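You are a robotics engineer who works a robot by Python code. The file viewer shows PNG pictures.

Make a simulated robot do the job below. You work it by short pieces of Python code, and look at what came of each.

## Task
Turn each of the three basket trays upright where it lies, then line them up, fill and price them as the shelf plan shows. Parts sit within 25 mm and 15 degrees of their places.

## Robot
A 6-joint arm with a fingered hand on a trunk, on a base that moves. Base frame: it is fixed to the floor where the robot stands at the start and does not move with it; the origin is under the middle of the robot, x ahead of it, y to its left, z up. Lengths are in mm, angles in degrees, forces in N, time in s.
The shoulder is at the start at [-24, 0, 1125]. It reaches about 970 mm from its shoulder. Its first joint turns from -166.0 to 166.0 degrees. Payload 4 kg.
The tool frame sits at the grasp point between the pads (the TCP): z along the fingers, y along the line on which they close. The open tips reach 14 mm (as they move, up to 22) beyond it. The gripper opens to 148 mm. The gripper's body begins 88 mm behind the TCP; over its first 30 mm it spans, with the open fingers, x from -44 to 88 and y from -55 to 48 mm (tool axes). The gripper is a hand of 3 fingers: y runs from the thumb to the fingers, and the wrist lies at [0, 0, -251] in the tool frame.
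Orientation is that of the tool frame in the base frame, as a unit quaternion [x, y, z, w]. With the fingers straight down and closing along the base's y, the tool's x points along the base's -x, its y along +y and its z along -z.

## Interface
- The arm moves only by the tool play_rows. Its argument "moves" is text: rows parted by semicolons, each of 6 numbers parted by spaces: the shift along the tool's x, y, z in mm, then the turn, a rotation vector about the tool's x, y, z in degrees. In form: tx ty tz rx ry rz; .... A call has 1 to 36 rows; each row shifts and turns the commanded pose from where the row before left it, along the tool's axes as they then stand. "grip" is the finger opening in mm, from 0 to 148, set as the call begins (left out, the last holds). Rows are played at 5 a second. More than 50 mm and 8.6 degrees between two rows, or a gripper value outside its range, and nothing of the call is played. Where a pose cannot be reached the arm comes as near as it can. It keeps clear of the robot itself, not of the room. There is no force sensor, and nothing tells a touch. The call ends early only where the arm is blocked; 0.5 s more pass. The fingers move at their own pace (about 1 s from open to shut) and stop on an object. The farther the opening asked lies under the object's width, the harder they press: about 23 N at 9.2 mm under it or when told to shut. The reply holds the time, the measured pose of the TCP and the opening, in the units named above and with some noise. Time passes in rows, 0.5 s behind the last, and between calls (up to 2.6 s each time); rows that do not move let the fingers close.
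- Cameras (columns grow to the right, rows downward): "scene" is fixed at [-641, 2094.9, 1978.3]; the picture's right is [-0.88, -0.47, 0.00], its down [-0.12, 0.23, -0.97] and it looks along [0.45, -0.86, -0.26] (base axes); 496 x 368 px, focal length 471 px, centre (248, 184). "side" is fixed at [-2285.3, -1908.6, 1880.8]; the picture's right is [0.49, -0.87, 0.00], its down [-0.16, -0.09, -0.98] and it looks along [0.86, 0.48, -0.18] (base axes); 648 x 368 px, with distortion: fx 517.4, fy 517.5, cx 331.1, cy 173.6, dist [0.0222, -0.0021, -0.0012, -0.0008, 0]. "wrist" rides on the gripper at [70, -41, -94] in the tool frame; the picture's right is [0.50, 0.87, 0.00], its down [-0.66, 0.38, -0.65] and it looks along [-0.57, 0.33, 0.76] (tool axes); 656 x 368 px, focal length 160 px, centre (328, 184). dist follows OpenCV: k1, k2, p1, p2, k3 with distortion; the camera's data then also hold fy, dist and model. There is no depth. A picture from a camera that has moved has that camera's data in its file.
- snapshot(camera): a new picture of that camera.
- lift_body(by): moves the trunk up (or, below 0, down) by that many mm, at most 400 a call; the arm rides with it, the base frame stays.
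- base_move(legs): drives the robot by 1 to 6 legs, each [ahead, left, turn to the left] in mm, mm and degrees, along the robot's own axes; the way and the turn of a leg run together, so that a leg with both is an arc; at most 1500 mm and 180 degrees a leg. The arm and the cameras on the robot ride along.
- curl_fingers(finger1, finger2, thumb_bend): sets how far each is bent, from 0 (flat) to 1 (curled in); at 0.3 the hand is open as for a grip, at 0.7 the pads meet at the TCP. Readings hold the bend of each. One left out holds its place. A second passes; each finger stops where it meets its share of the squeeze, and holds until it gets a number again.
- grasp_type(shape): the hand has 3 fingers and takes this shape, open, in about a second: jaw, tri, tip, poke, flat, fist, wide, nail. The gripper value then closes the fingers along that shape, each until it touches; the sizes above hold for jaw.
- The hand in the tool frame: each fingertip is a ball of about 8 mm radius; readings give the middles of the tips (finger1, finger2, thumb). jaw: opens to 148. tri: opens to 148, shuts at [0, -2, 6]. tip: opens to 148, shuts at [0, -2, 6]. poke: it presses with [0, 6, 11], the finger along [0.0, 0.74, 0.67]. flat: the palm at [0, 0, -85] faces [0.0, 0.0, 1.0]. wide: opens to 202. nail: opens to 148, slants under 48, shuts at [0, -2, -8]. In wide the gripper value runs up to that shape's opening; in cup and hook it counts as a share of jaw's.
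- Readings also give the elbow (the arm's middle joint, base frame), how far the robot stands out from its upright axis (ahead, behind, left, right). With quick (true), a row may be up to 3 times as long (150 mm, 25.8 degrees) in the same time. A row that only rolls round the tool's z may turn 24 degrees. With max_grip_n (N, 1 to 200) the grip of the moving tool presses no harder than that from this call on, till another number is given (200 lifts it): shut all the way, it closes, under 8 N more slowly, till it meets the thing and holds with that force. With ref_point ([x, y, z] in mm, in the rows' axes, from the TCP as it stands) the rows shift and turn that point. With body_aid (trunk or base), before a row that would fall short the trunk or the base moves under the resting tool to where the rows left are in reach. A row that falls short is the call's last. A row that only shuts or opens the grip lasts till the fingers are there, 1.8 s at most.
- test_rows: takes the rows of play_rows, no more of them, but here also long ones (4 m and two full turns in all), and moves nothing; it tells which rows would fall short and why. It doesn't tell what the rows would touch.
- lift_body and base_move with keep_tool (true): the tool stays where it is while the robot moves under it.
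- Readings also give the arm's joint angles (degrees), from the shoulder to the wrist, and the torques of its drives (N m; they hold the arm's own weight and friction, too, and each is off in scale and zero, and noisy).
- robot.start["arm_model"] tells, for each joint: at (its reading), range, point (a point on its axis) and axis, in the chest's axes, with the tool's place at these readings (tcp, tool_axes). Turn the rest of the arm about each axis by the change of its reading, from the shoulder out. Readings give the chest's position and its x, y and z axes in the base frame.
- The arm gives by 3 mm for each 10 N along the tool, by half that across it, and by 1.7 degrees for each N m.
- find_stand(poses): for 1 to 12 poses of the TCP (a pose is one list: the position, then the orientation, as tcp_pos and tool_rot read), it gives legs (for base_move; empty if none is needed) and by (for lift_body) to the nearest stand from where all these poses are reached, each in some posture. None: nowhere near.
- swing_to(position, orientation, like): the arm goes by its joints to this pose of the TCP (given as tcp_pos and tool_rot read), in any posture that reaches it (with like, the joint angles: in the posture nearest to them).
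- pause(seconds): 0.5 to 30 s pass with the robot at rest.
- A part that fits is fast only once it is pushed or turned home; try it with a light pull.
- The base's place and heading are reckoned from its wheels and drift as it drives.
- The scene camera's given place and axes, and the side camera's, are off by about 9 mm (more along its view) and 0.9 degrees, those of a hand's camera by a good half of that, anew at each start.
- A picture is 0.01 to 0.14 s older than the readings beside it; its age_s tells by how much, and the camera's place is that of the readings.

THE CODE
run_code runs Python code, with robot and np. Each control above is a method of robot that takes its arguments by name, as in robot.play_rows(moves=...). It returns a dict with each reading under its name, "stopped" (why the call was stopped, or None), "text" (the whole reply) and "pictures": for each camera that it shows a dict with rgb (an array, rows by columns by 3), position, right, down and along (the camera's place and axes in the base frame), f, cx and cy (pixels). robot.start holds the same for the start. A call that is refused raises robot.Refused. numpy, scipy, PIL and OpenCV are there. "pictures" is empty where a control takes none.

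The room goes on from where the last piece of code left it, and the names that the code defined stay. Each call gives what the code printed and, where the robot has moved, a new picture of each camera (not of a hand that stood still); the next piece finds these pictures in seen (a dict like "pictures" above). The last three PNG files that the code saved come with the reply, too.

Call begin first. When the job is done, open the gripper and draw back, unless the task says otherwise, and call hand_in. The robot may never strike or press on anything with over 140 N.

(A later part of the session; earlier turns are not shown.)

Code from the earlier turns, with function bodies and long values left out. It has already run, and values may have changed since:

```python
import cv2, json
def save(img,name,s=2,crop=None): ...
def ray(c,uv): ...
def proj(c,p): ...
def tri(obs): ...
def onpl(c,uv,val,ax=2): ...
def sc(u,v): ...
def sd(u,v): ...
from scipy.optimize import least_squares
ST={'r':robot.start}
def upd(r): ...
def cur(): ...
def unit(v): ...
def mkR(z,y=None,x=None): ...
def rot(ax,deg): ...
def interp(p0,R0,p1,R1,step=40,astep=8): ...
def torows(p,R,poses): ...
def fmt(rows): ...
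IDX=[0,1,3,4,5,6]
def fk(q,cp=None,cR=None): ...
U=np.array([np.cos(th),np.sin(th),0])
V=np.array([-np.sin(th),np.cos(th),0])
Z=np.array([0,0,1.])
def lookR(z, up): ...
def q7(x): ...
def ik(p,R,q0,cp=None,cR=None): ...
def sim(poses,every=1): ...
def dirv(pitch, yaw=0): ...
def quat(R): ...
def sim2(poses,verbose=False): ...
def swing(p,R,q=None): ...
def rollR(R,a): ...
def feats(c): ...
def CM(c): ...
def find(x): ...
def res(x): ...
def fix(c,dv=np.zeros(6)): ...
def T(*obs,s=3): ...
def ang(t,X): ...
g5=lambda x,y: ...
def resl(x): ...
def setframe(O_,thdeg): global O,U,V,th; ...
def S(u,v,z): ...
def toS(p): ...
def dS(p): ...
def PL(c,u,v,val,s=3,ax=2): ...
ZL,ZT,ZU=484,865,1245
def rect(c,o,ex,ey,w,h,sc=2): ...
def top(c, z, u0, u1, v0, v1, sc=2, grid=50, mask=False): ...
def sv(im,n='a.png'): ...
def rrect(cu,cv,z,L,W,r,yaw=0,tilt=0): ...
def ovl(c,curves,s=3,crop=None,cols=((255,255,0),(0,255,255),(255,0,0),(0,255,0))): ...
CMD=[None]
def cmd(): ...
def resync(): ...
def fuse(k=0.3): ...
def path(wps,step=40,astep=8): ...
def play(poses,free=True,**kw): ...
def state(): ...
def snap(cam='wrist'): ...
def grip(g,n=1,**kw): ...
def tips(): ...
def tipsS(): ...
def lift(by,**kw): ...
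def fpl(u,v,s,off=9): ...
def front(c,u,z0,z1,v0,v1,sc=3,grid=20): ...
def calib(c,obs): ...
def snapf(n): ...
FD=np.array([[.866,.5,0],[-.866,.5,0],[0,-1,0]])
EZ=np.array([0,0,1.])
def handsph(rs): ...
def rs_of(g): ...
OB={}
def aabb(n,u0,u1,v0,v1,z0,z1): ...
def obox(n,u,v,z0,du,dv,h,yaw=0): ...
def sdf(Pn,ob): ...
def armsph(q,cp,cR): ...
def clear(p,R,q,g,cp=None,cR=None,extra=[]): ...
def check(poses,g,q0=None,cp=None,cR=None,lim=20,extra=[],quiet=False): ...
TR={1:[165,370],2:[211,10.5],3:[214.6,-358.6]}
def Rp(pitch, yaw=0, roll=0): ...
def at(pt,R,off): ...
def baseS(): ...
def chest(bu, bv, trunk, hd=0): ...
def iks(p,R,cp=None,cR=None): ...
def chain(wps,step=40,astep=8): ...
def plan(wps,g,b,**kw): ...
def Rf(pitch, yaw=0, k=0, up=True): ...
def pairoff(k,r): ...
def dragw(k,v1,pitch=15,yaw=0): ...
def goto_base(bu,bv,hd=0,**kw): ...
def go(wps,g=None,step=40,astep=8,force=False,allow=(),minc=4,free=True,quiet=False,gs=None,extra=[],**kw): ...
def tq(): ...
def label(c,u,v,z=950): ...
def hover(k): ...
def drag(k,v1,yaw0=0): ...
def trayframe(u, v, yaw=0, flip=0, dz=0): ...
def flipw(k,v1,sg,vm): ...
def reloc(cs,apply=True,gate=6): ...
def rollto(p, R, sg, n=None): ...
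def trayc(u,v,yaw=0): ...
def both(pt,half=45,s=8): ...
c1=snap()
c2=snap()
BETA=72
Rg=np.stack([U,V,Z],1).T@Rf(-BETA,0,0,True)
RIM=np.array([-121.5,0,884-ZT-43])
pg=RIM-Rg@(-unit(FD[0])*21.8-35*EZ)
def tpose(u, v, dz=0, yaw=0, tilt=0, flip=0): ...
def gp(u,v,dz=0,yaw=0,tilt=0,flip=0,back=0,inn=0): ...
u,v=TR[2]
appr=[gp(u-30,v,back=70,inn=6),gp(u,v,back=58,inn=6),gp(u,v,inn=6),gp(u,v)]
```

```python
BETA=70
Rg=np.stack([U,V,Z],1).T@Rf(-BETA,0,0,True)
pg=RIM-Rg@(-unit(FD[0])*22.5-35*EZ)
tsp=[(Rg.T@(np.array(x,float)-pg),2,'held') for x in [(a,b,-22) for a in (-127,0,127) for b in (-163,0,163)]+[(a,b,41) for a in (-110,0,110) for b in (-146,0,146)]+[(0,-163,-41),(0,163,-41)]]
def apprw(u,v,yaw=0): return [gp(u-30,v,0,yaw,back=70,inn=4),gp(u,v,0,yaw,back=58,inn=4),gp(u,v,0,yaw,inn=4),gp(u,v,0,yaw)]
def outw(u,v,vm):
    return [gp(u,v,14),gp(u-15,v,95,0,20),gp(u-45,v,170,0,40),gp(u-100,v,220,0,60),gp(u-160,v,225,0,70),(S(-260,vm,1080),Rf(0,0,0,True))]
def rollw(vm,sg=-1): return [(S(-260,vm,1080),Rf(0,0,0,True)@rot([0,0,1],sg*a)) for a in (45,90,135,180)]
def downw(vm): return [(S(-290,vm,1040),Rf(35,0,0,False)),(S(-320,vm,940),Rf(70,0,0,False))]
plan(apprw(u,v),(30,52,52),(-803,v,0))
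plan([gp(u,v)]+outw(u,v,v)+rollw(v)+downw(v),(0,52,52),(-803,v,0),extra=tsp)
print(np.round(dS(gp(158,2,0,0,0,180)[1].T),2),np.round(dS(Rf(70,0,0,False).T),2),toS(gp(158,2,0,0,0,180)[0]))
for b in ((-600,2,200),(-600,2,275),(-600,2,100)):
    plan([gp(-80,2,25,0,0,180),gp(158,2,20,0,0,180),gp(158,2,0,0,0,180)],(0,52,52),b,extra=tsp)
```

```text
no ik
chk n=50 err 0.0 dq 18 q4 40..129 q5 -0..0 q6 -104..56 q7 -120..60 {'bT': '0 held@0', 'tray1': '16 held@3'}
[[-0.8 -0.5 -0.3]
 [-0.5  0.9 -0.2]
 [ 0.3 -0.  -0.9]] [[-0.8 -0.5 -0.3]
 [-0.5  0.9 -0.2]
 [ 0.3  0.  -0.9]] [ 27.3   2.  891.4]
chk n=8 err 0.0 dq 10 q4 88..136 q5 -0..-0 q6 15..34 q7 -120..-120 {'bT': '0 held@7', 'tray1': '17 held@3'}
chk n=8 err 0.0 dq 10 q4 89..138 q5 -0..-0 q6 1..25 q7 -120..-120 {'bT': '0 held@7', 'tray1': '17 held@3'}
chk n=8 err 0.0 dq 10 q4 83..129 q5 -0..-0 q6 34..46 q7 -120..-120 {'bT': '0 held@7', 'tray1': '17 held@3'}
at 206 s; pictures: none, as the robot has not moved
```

```python
def apprw(u,v,yaw=0): return [gp(u-50,v,-20,yaw,25,back=70,inn=4),gp(u,v,0,yaw,5,back=58,inn=4),gp(u,v,0,yaw,inn=4),gp(u,v,0,yaw)]
plan(apprw(u,v),(30,52,52),(-803,v,0))
obox('tray2',85,3,ZT+18,257,332,68)
go([(S(-260,0,1080),Rf(0,0,0,True))],g=88)
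goto_base(-803,3);lift(-200);state()
go([(S(-260,3,1080),Rf(0,0,0,True))]);state()
go(rollw(3),astep=12) if False else go(rollw(3))
state()
ps=path(downw(3),25,5);check(ps,88);print(robot.test_rows(moves=fmt(torows(*cmd(),ps)))['text'])
```

```text
chk n=7 err 0.0 dq 19 q4 37..95 q5 0..0 q6 -114..-103 q7 60..60 {'bT': '17 f3.1@5'}
chk n=8 err 0.0 dq 9 q4 88..126 q5 15..20 q6 -86..-60 q7 49..110 {}
base [-801.1    2.1    0.4]
t 212.6 tcpS [-210.8   97.   906. ] z [1.0, 0.0, 0.0] y [-0.0, -0.87, 0.5] gap 87.6 q [-16.    6.5 130.9  17.9 -63.2  47.7] trunk 0.0
chk n=6 err 0.0 dq 6 q4 129..132 q5 1..18 q6 -63..-31 q7 48..59 {}
t 214.3 tcpS [-260.8    0.1 1080.6] z [1.0, 0.0, 0.0] y [-0.0, -0.87, 0.5] gap 87.6 q [  0.7 -22.  129.2  -0.7 -31.2  60.8] trunk 0.0
chk n=24 err 0.0 dq 9 q4 129..129 q5 -1..1 q6 -31..-31 q7 -121..61 {}
t 219.8 tcpS [-261.9    5.6 1081.7] z [1.0, 0.01, -0.0] y [-0.01, 0.87, -0.5] gap 87.6 q [  -0.1  -22.1  129.2    0.7  -31.  -120.5] trunk 0.0
chk n=14 err 0.9 dq 57 q4 100..129 q5 -4..52 q6 -31..56 q7 -172..-115 {}
every row is in reach
fingertips at the last pose, as now bent (base frame): [[89.0, -60.0, 916.0], [172.0, -37.0, 943.0], [147.0, -124.0, 943.0]]
at 220 s; pictures: scene, wrist, side
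```

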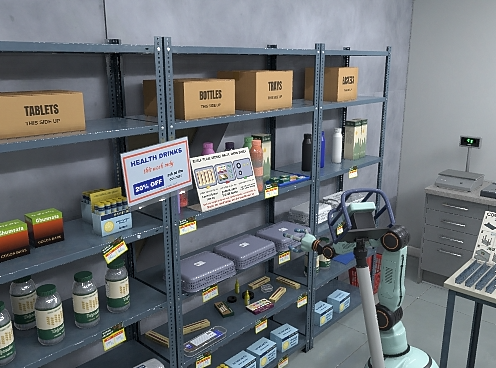

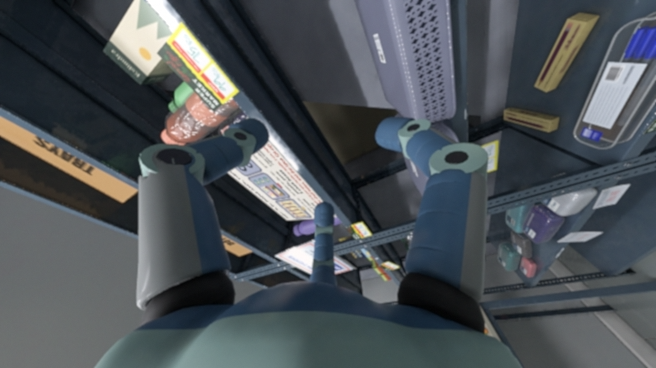

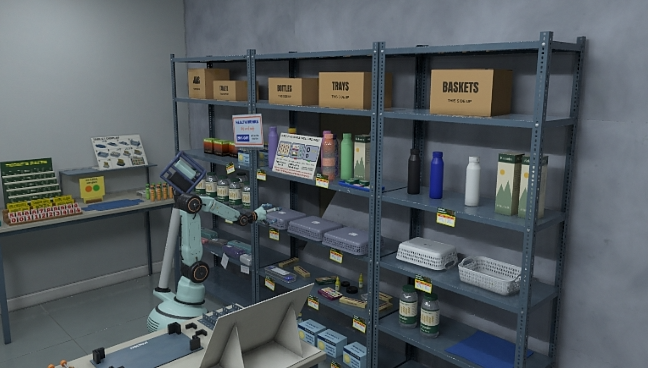

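```python
t=ST['r']['t'];play(ps);state();print(ST['r']['t']-t,len(ps)*.2+.5)
ps=path([(S(-290,3,1040),Rf(35,0,0,False)),(S(-260,3,1080),Rf(0,0,0,False))],25,5)
play(ps[:7]);state();play(ps[7:10]);state();play(ps[10:]);state()
```

```text
cmd off by [ 40.4   0.8 116.5]
t 221.3 tcpS [-279.6    3.8 1056.5] z [0.94, 0.0, -0.33] y [-0.17, 0.87, -0.47] gap 87.6 q [  -0.1  -25.8  122.3   15.2   -1.1 -135. ] trunk 0.0
1.5 3.3000000000000003
t 223.1 tcpS [-276.4    2.7 1057.7] z [0.94, 0.0, -0.35] y [-0.18, 0.86, -0.47] gap 87.6 q [   0.2  -25.2  121.2   -5.9    0.1 -114.1] trunk -2.0
t 224.2 tcpS [-265.     3.3 1073.6] z [1.0, 0.0, -0.09] y [-0.04, 0.87, -0.5] gap 87.6 q [  -0.3  -23.1  127.6    2.2  -23.5 -122.1] trunk -2.0
t 224.8 tcpS [-259.2    5.4 1078.7] z [1.0, -0.0, -0.0] y [0.0, 0.86, -0.51] gap 87.6 q [  -0.6  -21.6  129.1    2.1  -31.5 -122.2] trunk -2.0
at 225 s; pictures: scene, wrist, side
```

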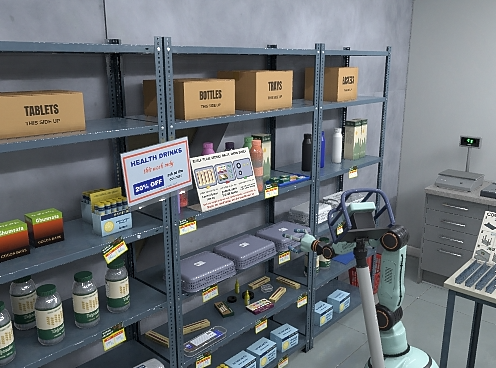

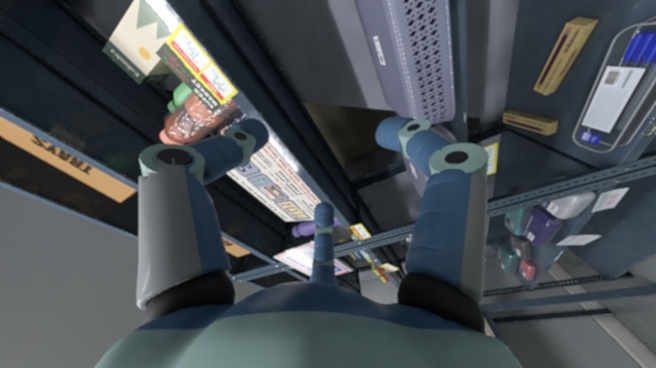

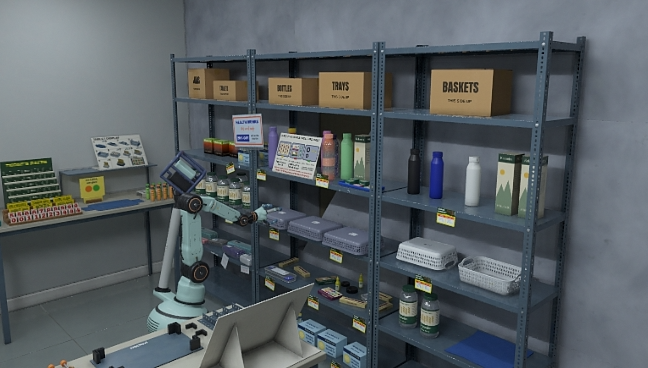

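```python
def play(poses,free=True,**kw):
    p,R=cmd();rows=torows(p,R,poses)
    for i in range(0,len(rows),36):
        r=upd(robot.play_rows(moves=fmt(rows[i:i+36]),**kw))
        tgt=poses[min(i+36,len(rows))-1]
        head=r['text'].split('\n')
        ex=[l for l in head if l.split(':')[0] not in r]
        if ex: print('TEXT:',ex)
        if r['stopped'] or np.linalg.norm(cur()[0]-tgt[0])>(9 if free else 16):
            print('SHORT by',dS(cur()[0]-tgt[0]));resync();r['stopped']=r['stopped'] or 'short';return r
    CMD[0]=poses[-1]
    if free: fuse()
    return r
def swing(p,R,q=None,g=None,extra=[],minc=10):
    if q is None: q=iks(p,R)[0]
    q0=np.array(ST['r']['joint angles']);best=(999,)
    gg=[np.hypot(*t[:2]) for t in tips()]
    for t in np.linspace(0,1,15):
        qq=q0+(q-q0)*t;a,B,_=fk(qq)
        for n,(d,w) in clear(a,B,qq,gg,extra=extra).items():
            if d<best[0]: best=(d,n,w)
    print('swing to',q[IDX],'clear',best)
    if best[0]<minc: raise RuntimeError('swing too close')
    r=upd(robot.swing_to(position=[float(x) for x in p],orientation=quat(R),like=[float(x) for x in q]));CMD[0]=(np.array(p),R);fuse();state();return r
go([(S(-270,3,1065),Rf(10,0,0,False))]);state()
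t=ST['r']['t']
swing(S(-285,3,1045),Rf(32,0,0,False));print(ST['r']['t']-t)
go(downw(3)[1:]);state()
go([(S(-285,3,1045),Rf(32,0,0,False))])
swing(S(-260,3,1080),Rf(0,0,0,False))
go([(S(-260,3,1080),Rf(0,0,0,False)@rot([0,0,1],a)) for a in (60,120,180)]);state()
```

```text
chk n=2 err 0.0 dq 8 q4 126..129 q5 2..2 q6 -32..-16 q7 -122..-122 {}
t 225.6 tcpS [-272.5    2.9 1065. ] z [0.99, 0.0, -0.17] y [-0.09, 0.87, -0.49] gap 87.6 q [  -0.2  -24.5  126.7    2.6  -16.3 -122.2] trunk -2.0
swing to [  -0.1  -24.   114.3   -1.7   17.7 -118.1] clear (np.float64(230.81498636356685), 'tray2', 'tip1')
t 226.9 tcpS [-283.8    3.6 1044. ] z [0.85, 0.01, -0.53] y [-0.27, 0.86, -0.42] gap 87.6 q [   0.1  -24.1  114.8   -0.3   17.  -119.6] trunk -2.0
1.3000000000000114
chk n=5 err 0.0 dq 9 q4 100..115 q5 -1..-0 q6 17..56 q7 -120..-119 {}
t 228.4 tcpS [-322.4    6.9  941.3] z [0.34, 0.0, -0.94] y [-0.46, 0.87, -0.17] gap 87.6 q [  -0.4  -10.3  100.1   -0.4   56.1 -118.6] trunk -2.0
chk n=5 err 0.0 dq 8 q4 100..114 q5 -2..-0 q6 18..56 q7 -119..-118 {}
swing to [  -0.1  -21.5  128.8    1.2  -31.3 -121. ] clear (np.float64(215.05074907842362), 'tray2', 'tip1')
t 231.4 tcpS [-259.6    3.7 1080.6] z [1.0, -0.0, -0.0] y [-0.0, 0.87, -0.5] gap 87.7 q [  -0.3  -21.5  129.     1.6  -31.5 -121.5] trunk -2.0
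chk n=24 err 0.0 dq 8 q4 129..129 q5 1..2 q6 -32..-31 q7 -122..59 {}
t 236.5 tcpS [-260.     2.9 1082.2] z [1.0, -0.0, 0.0] y [-0.0, -0.87, 0.5] gap 87.7 q [ -0.1 -21.7 128.9   1.6 -31.4  58.6] trunk -2.0
at 237 s; pictures: scene, wrist, side
```

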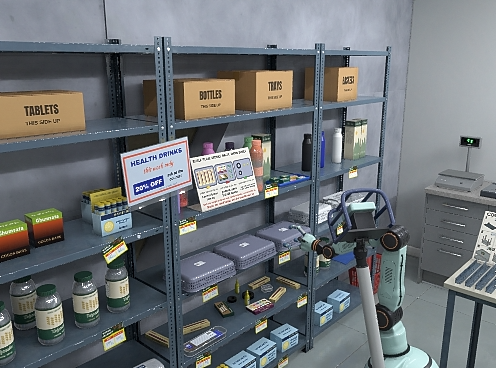

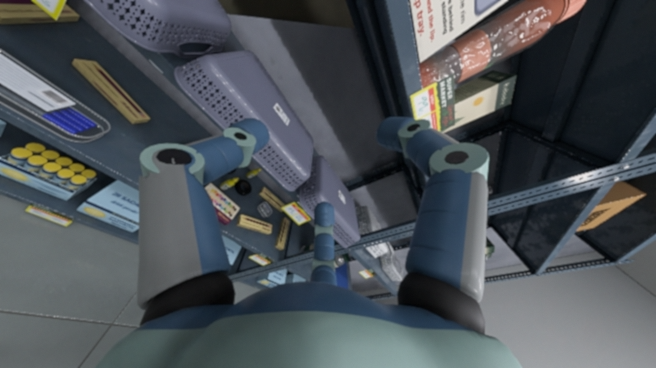

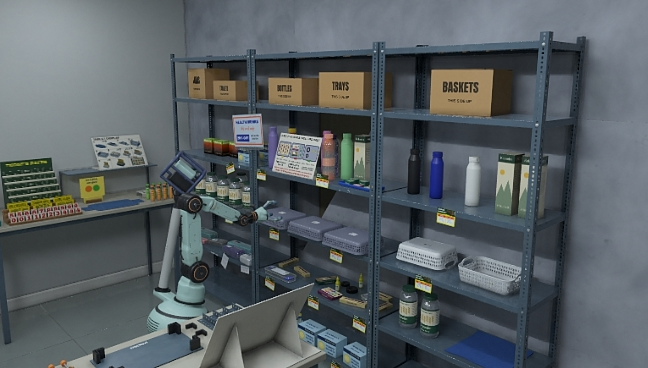

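```python
go([(S(-200,3,900),Rf(-10,0,0,True))]);c1=snap()
w=apprw(u,v)
go([w[0]]);c2=snap()
go([gp(u-10,v,0,0,5,back=62,inn=4)],step=20,astep=5);c3=snap();state()
def lipc(): return [np.array([S(1,v_,z) for v_ in np.linspace(-500,500,41)]) for z in (865,834)]
def segs(c,cu):
    m=(cu-c['position'])@c['along']>8;return [cu[i:i+2] for i in range(len(cu)-1) if m[i] and m[i+1]]
def dens(cu,n=8): return np.vstack([np.linspace(a,b,n,endpoint=False) for a,b in zip(cu[:-1],cu[1:])]+[cu[-1:]])
def ovl(c,curves,s=3,crop=None,cols=((255,255,0),(0,255,255),(255,0,0),(0,255,0))):
    im=cv2.resize(c['rgb'],None,fx=s,fy=s,interpolation=cv2.INTER_CUBIC)
    for i,cu in enumerate(curves):
        cu=np.atleast_2d(cu)
        if len(cu)==1: cv2.circle(im,tuple(int(x) for x in proj(c,cu)[0]*s),4,cols[i%len(cols)],1);continue
        for sg in segs(c,dens(cu)):
            cv2.polylines(im,[np.round(proj(c,sg)*s*8).astype(np.int32)],False,cols[i%len(cols)],1,cv2.LINE_AA,3)
    if crop: im=im[int(crop[1]*s):int(crop[3]*s),int(crop[0]*s):int(crop[2]*s)]
    return im
sv(np.vstack([np.hstack([ovl(c,trayc(u,v)+lipc(),3,(0,0,400,280)) for c in (c1,c3)])]))
```

```text
chk n=5 err 0.0 dq 10 q4 129..134 q5 0..2 q6 -79..-31 q7 59..60 {}
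chk n=5 err 0.0 dq 11 q4 95..131 q5 0..1 q6 -114..-78 q7 60..60 {}
chk n=5 err 0.0 dq 11 q4 54..95 q5 -0..0 q6 -115..-111 q7 60..60 {'tray2': '16 tip2@4'}
t 240.8 tcpS [-66.5   2.2 864.7] z [0.42, 0.0, 0.91] y [-0.45, -0.87, 0.21] gap 87.7 q [   0.4   68.6   53.6    0.1 -111.6   60.2] trunk -2.0
at 241 s; pictures: scene, wrist, side
```

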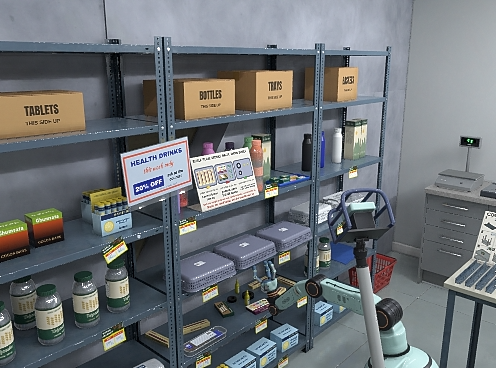

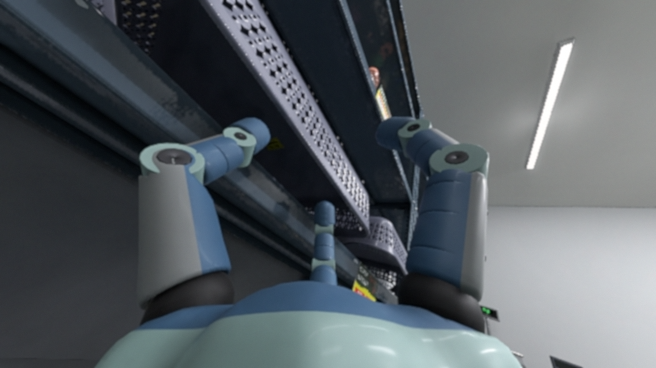

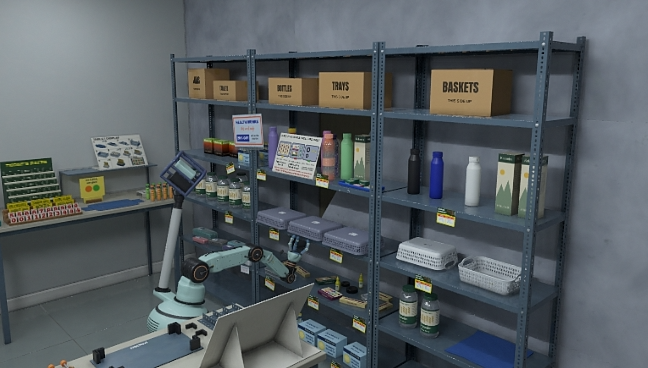

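```python
sv(np.hstack([ovl(c,trayc(u,v)+lipc(),3,(130,0,430,280)) for c in (c1,c3)]))
```

```text
at 241 s; pictures: a.png
```

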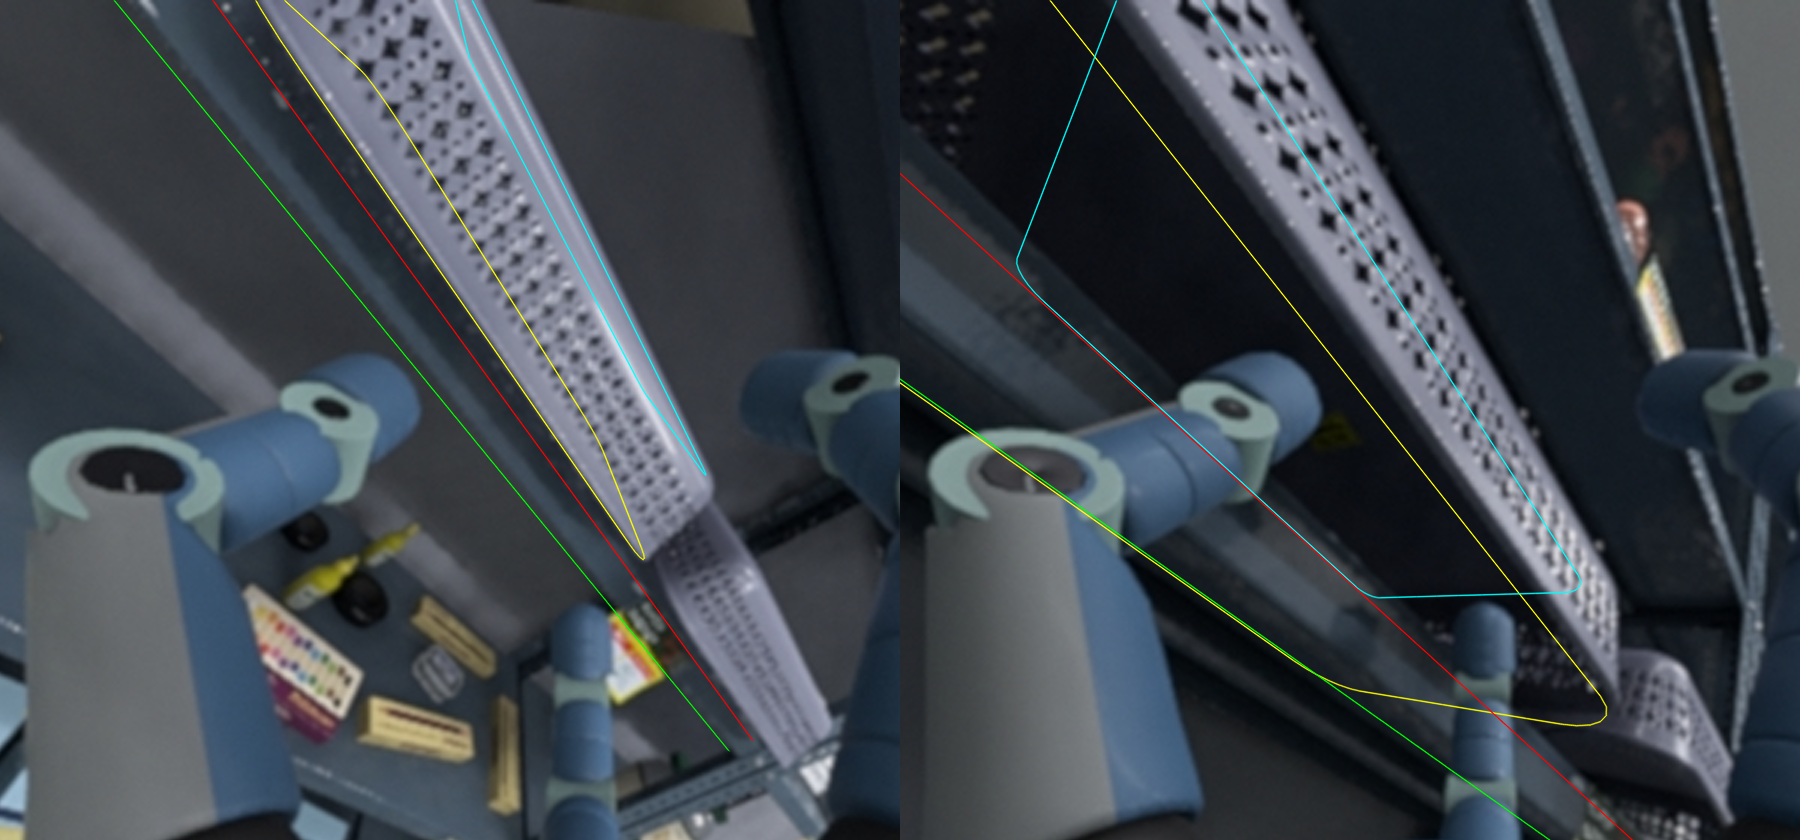

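```python
def fitline(obs,x0,v0=0,slope=False):
    def f(x):
        out=[]
        for c,a,b in obs:
            o,d=ray(c,(a/3,b/3));o=toS(o);d=dS(d);n=unit(np.cross(d,[x[2],1,0]));out.append(n@(o-[x[0],v0,x[1]]))
        return np.r_[out,x[2]*(20 if slope else 2000)]
    s_=least_squares(f,list(x0)+[0]);return np.round([s_.x[0],s_.x[1],np.degrees(-s_.x[2])],1),s_.fun[:-1]
print('rim',fitline([(c1,652,3),(c1,1030,555),(c3,625,20),(c3,1085,690)],(-45,884),slope=True))
print('rim inner',[PL(c3,a,b,884) for a,b in ((608,20),(1060,670))])
print('lip top',[PL(c3,a,b,865) for a,b in ((390,125),(800,490))],'lip bottom',[PL(c3,a,b,834) for a,b in ((390,330),(940,670))])
print(toS(c1['position']),toS(c3['position']))
reloc([c1],False);reloc([c2],False)
save(c3,'a.png',4,(130,0,430,280))
```

```text
rim (array([-47.6, 887.2,   3.1]), array([ 1.4, -1.3,  0.5, -0.5]))
rim inner [array([-54.1, 104.2, 884. ]), array([ -39.3, -100.6,  884. ])]
lip top [array([-13.6, 115.9, 865. ]), array([-25.1,  24.7, 865. ])] lip bottom [array([-23.6,  89.4, 834. ]), array([-67.8,  -9.6, 834. ])]
[-296.    63.6  923.7] [-141.9   61.8  799.1]
reloc n 61 inl 37 [1.07, 1.82, 0.05, 4.53]
few 4
at 241 s; pictures: a.png
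```

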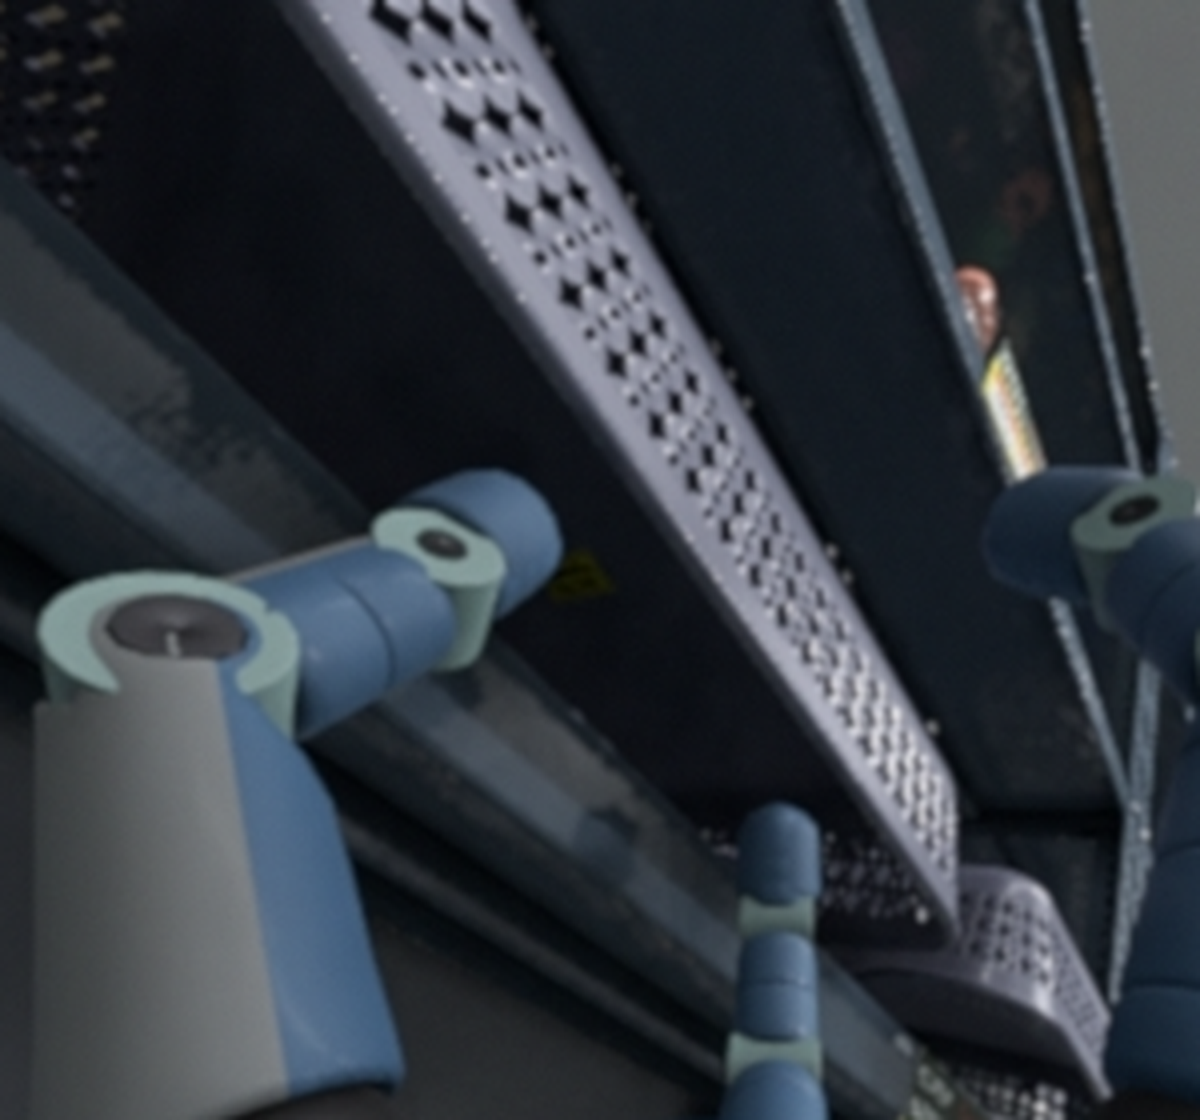

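```python
k4=lambda x,y:((130+x/4)*3,y*.75)
print('lip top',[PL(c3,*k4(a,b),865) for a,b in ((0,165),(350,500),(590,725),(900,1040))])
print('rim o',[PL(c3,*k4(a,b),885) for a,b in ((305,0),(600,400),(950,930))])
print('rim i',[PL(c3,*k4(a,b),885) for a,b in ((278,0),(565,400),(925,930))])
robot.pause(seconds=0.5);c4=snap();print(toS(c4['position']),toS(c3['position']),c4['along']-c3['along'])
cur_=trayc(u,v)+lipc()+[np.array([S(1,v_,z) for v_ in np.linspace(-500,500,41)]) for z in (1245,1214,1625,1594)]
sv(ovl(c4,cur_,3,(0,0,500,300)))
```

```text
lip top [array([-13.9, 115.9, 865. ]), array([-14.1,  64.5, 865. ]), array([-15.9,   4.1, 865. ]), array([  -6.3, -189.2,  865. ])]
rim o [array([-57.7, 104.4, 885. ]), array([-59. ,  54.4, 885. ]), array([ -48.7, -124.3,  885. ])]
rim i [array([-54. , 106.6, 885. ]), array([-52.5,  57.2, 885. ]), array([ -38.8, -126.6,  885. ])]
[-142.5   62.8  798.4] [-141.9   61.8  799.1] [ 0. -0. -0.]
at 241 s; pictures: scene, wrist, side, a.png
```

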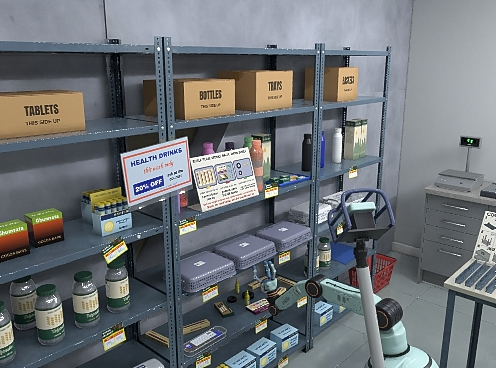

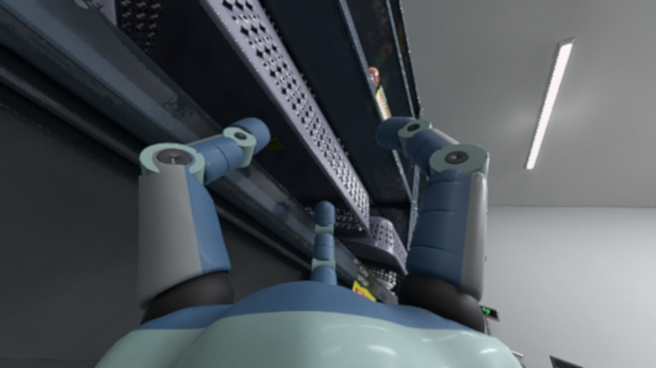

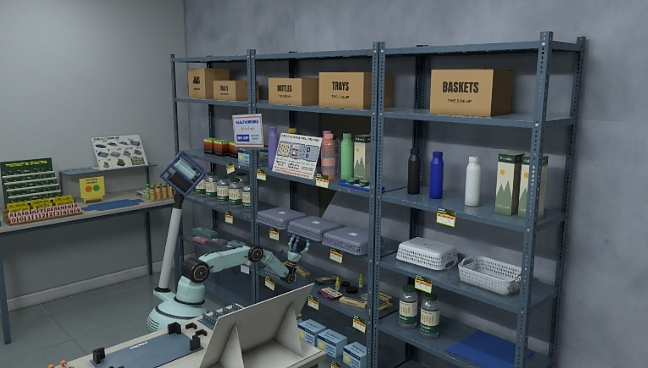

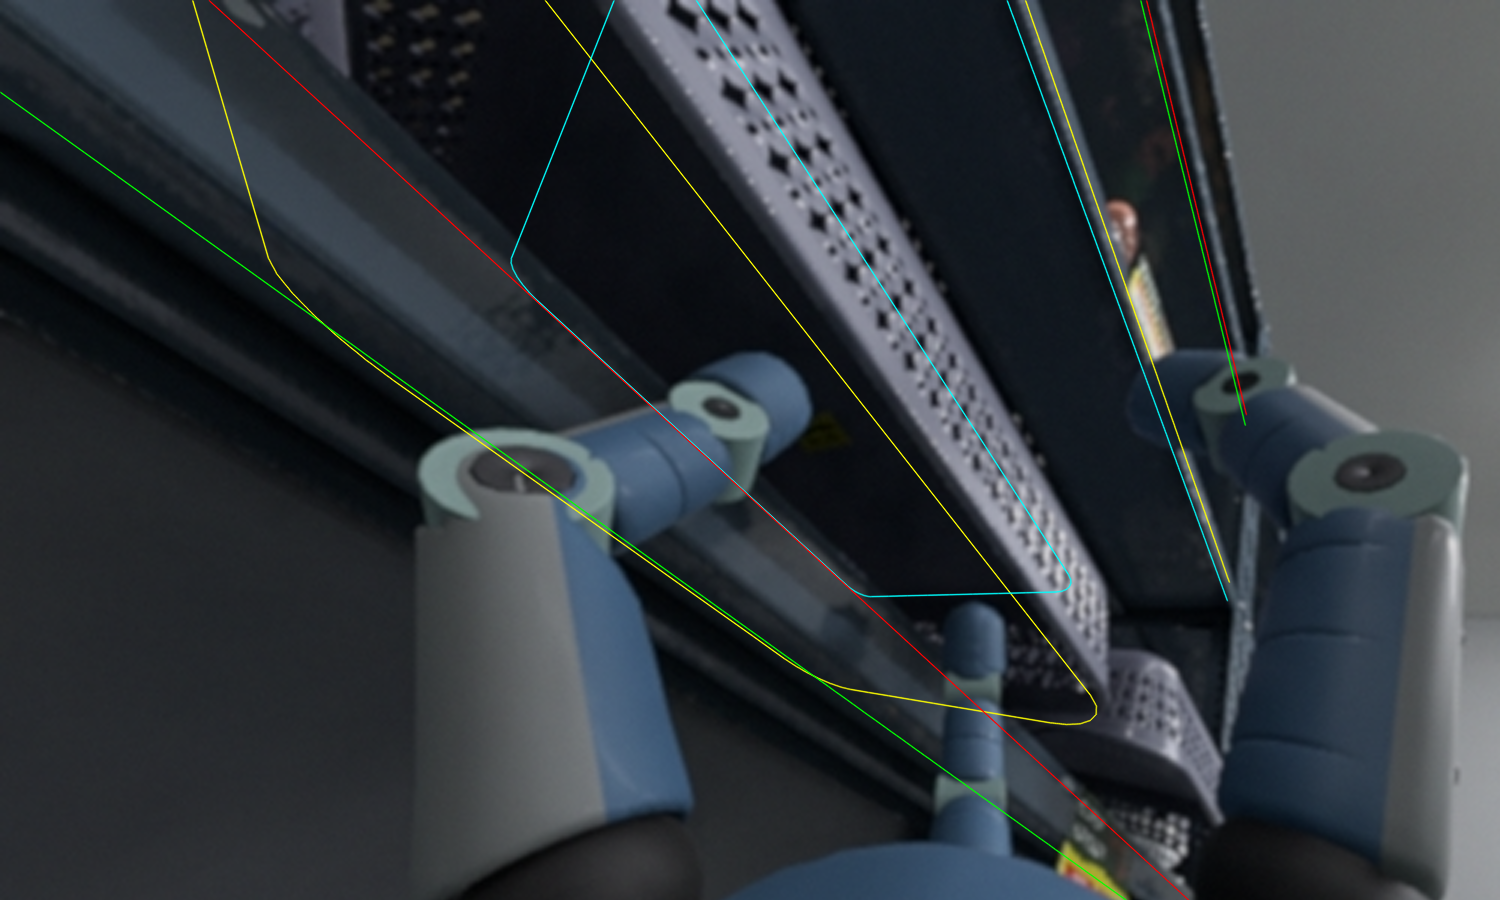

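```python
u,v,dz,yw=78.5,3,5,2.5
OB.pop('tray2')
go([gp(u,v,dz,yw,3,back=52,inn=6),gp(u,v,dz,yw,back=25,inn=6)],step=12,astep=3);c5=snap();t0=tq()
go([gp(u,v,dz,yw,inn=5)],step=9);c6=snap();state();print(tq()-t0)
def trayz(u,v,dz,yaw): return [rrect(u,v,884+dz,332,257,40,yaw),rrect(u,v,951+dz,273,200,15,yaw)]
sv(np.hstack([ovl(c,trayz(u,v,dz,yw),3,(130,0,460,280)) for c in (c5,c6)]))
```

```text
chk n=5 err 0.0 dq 3 q4 40..54 q5 -1..0 q6 -112..-106 q7 60..63 {'bT': '18 f2.2@2'}
chk n=3 err 0.0 dq 1 q4 41..42 q5 -1..-1 q6 -107..-105 q7 62..63 {'bT': '19 f2.1@0'}
t 243.7 tcpS [-46.2  -2.6 929.1] z [0.35, 0.02, 0.94] y [-0.43, -0.89, 0.17] gap 87.7 q [   1.    68.7   42.4   -0.9 -104.9   62.6] trunk -2.0
[ 0.4  0.6 -0.3 -0.  -0.   0. ]
at 244 s; pictures: scene, wrist, side, a.png
```

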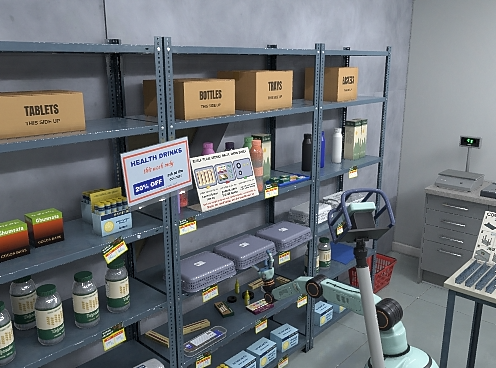

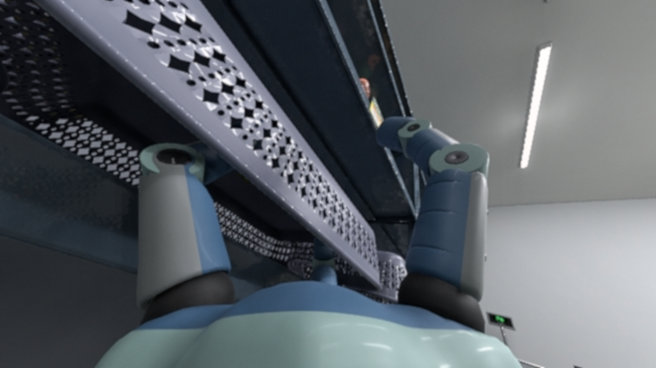

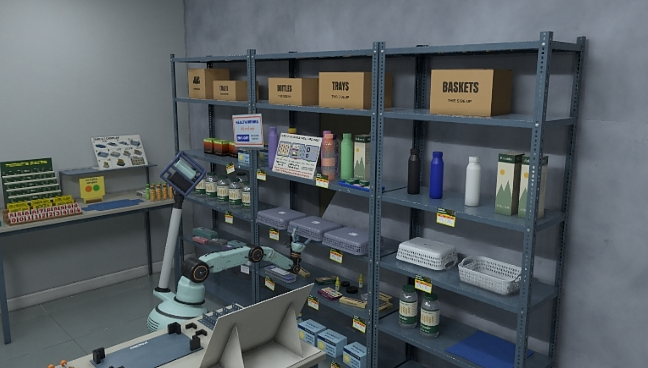

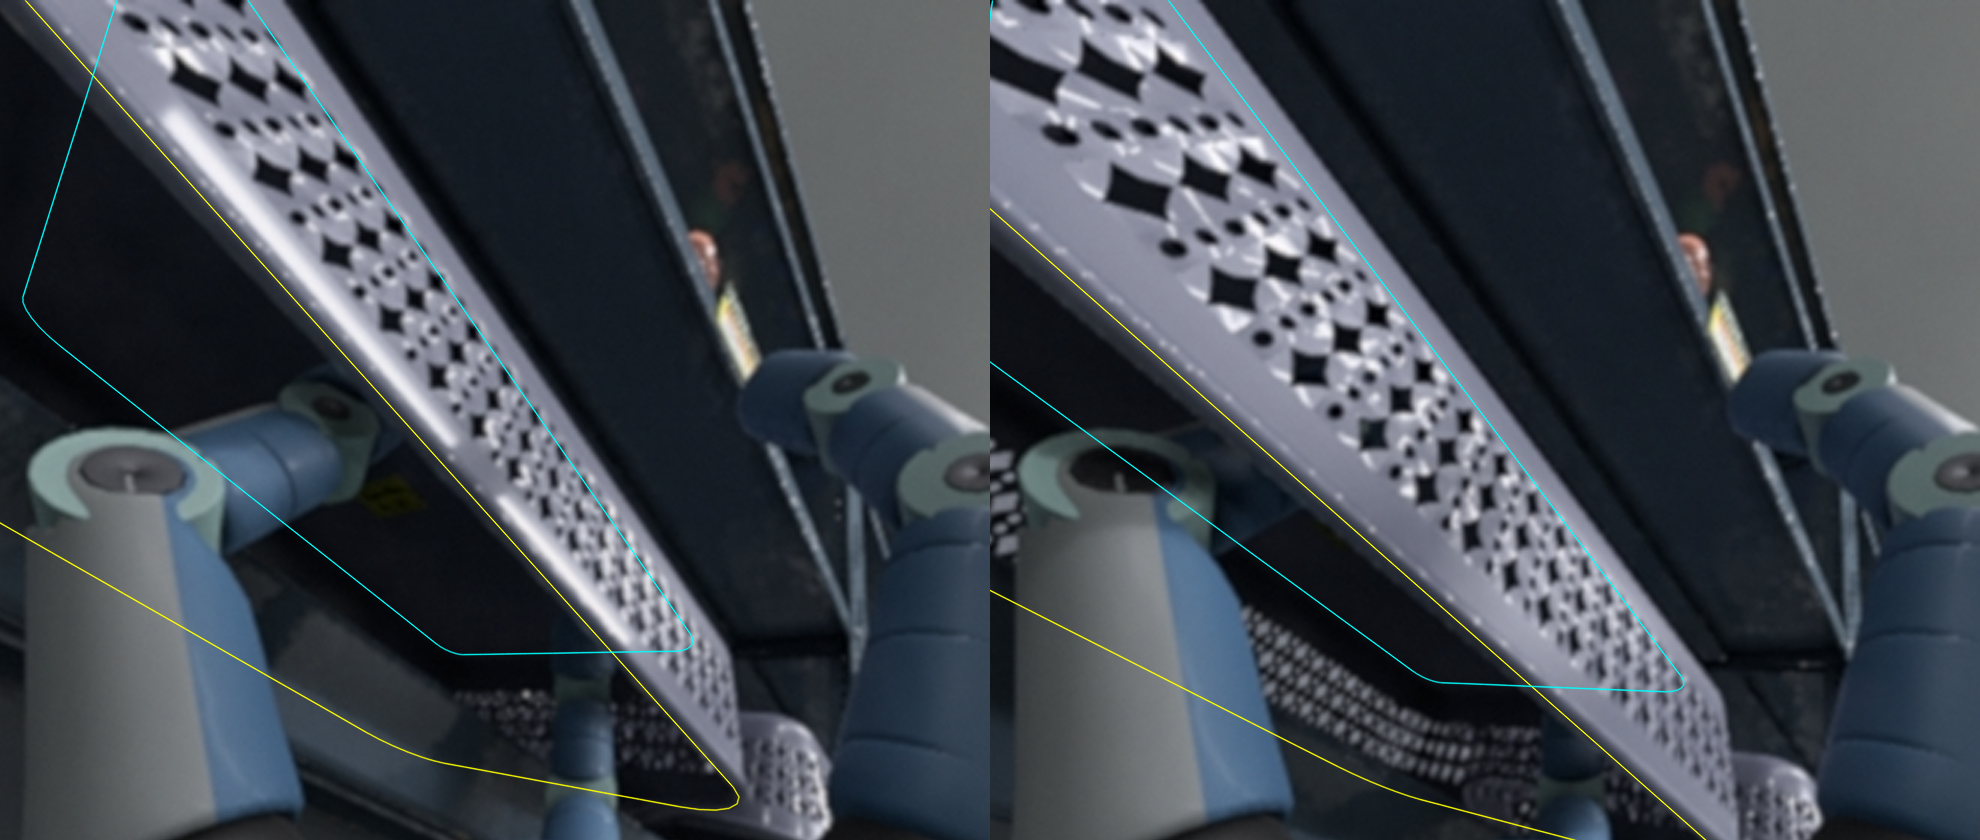

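```python
dz=7
go([gp(u,v,dz,yw,inn=0)],step=5,quiet=True);t0=tq()
r=upd(robot.curl_fingers(finger1=1.0));r=upd(robot.pause(seconds=1.0));print(r['bend'],tips(),tq()-t0,dS(cur()[0]-cmd()[0]))
c7=snap();sv(np.hstack([ovl(c,trayz(u,v,dz,yw),3,(130,0,460,280)) for c in (c6,c7)]))
```

```text
[0.89, 0.46, 0.38] [[-11.   -6.2 -26.9]
 [-47.5  24.8   6.3]
 [ -0.6 -52.8   6.1]] [-0.6  2.4  0.2 -0.3  0.3  0. ] [ 0.1  0.1 -1.6]
at 247 s; pictures: scene, wrist, side, a.png
```

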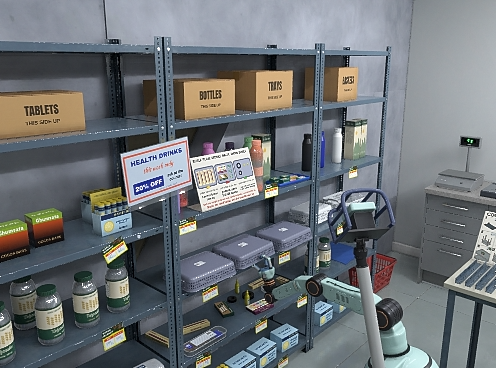

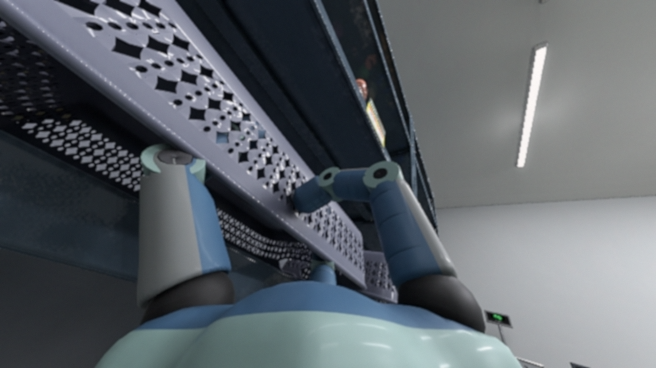

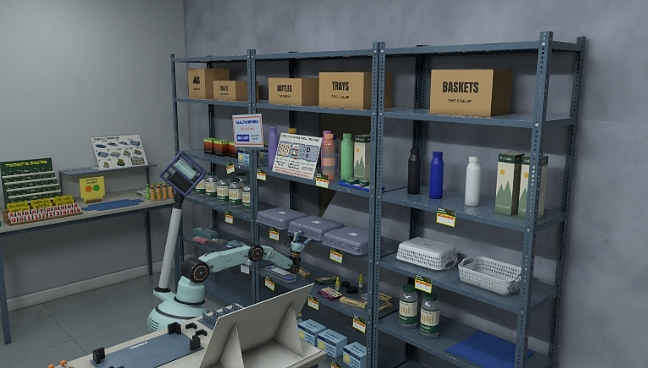

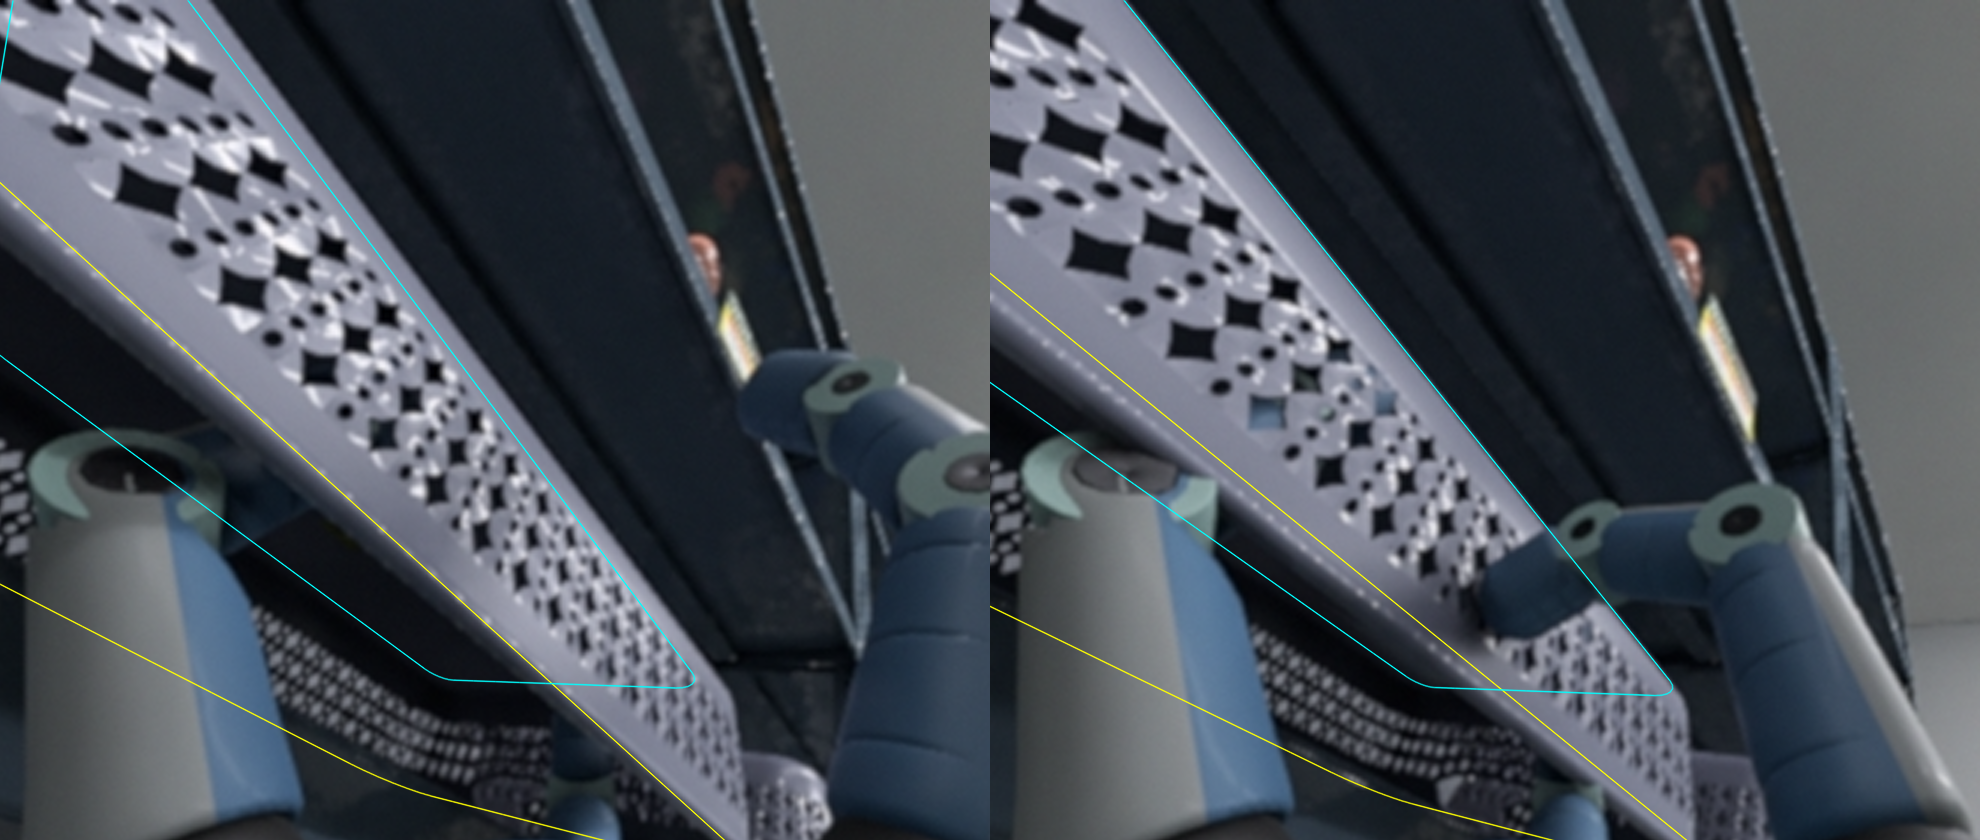

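```python
upd(robot.curl_fingers(finger1=0.55))
grip(72);print(tips())
go([gp(u,v,dz,yw,inn=2)],step=5,quiet=True);t0=tq()
r=upd(robot.curl_fingers(finger1=1.0));r=upd(robot.pause(seconds=1.0));print(r['bend'],tips(),tq()-t0,dS(cur()[0]-cmd()[0]))
c8=snap()
go([gp(u,v,dz+18,yw,inn=2)],step=5,quiet=True);r=upd(robot.pause(seconds=1.5));print(r['bend'],tips(),tq()-t0)
c9=snap()
save(np.hstack([c['rgb'][:300,100:430] for c in (c8,c9)]),'a.png',3);sv(both(S(0,0,920),45,7),'b.png')
```

```text
[[ 35.5  19.8   5.5]
 [-38.   21.9   6.5]
 [ -0.6 -45.6   5.5]]
[0.84, 0.5, 0.38] [[ -8.4  -3.5 -17.7]
 [-40.5  21.2   6.4]
 [  0.3 -44.5   6.2]] [-0.2  1.9  0.1 -0.1  0.4 -0. ] [-0.6  0.4  0.2]
[0.84, 0.49, 0.35] [[ -8.5  -4.9 -19.1]
 [-41.9  18.8   5.8]
 [  0.5 -47.1   6.1]] [-0.3 -1.2 -1.3 -0.1 -0.4  0.1]
at 255 s; pictures: scene, wrist, side, a.png, b.png
```

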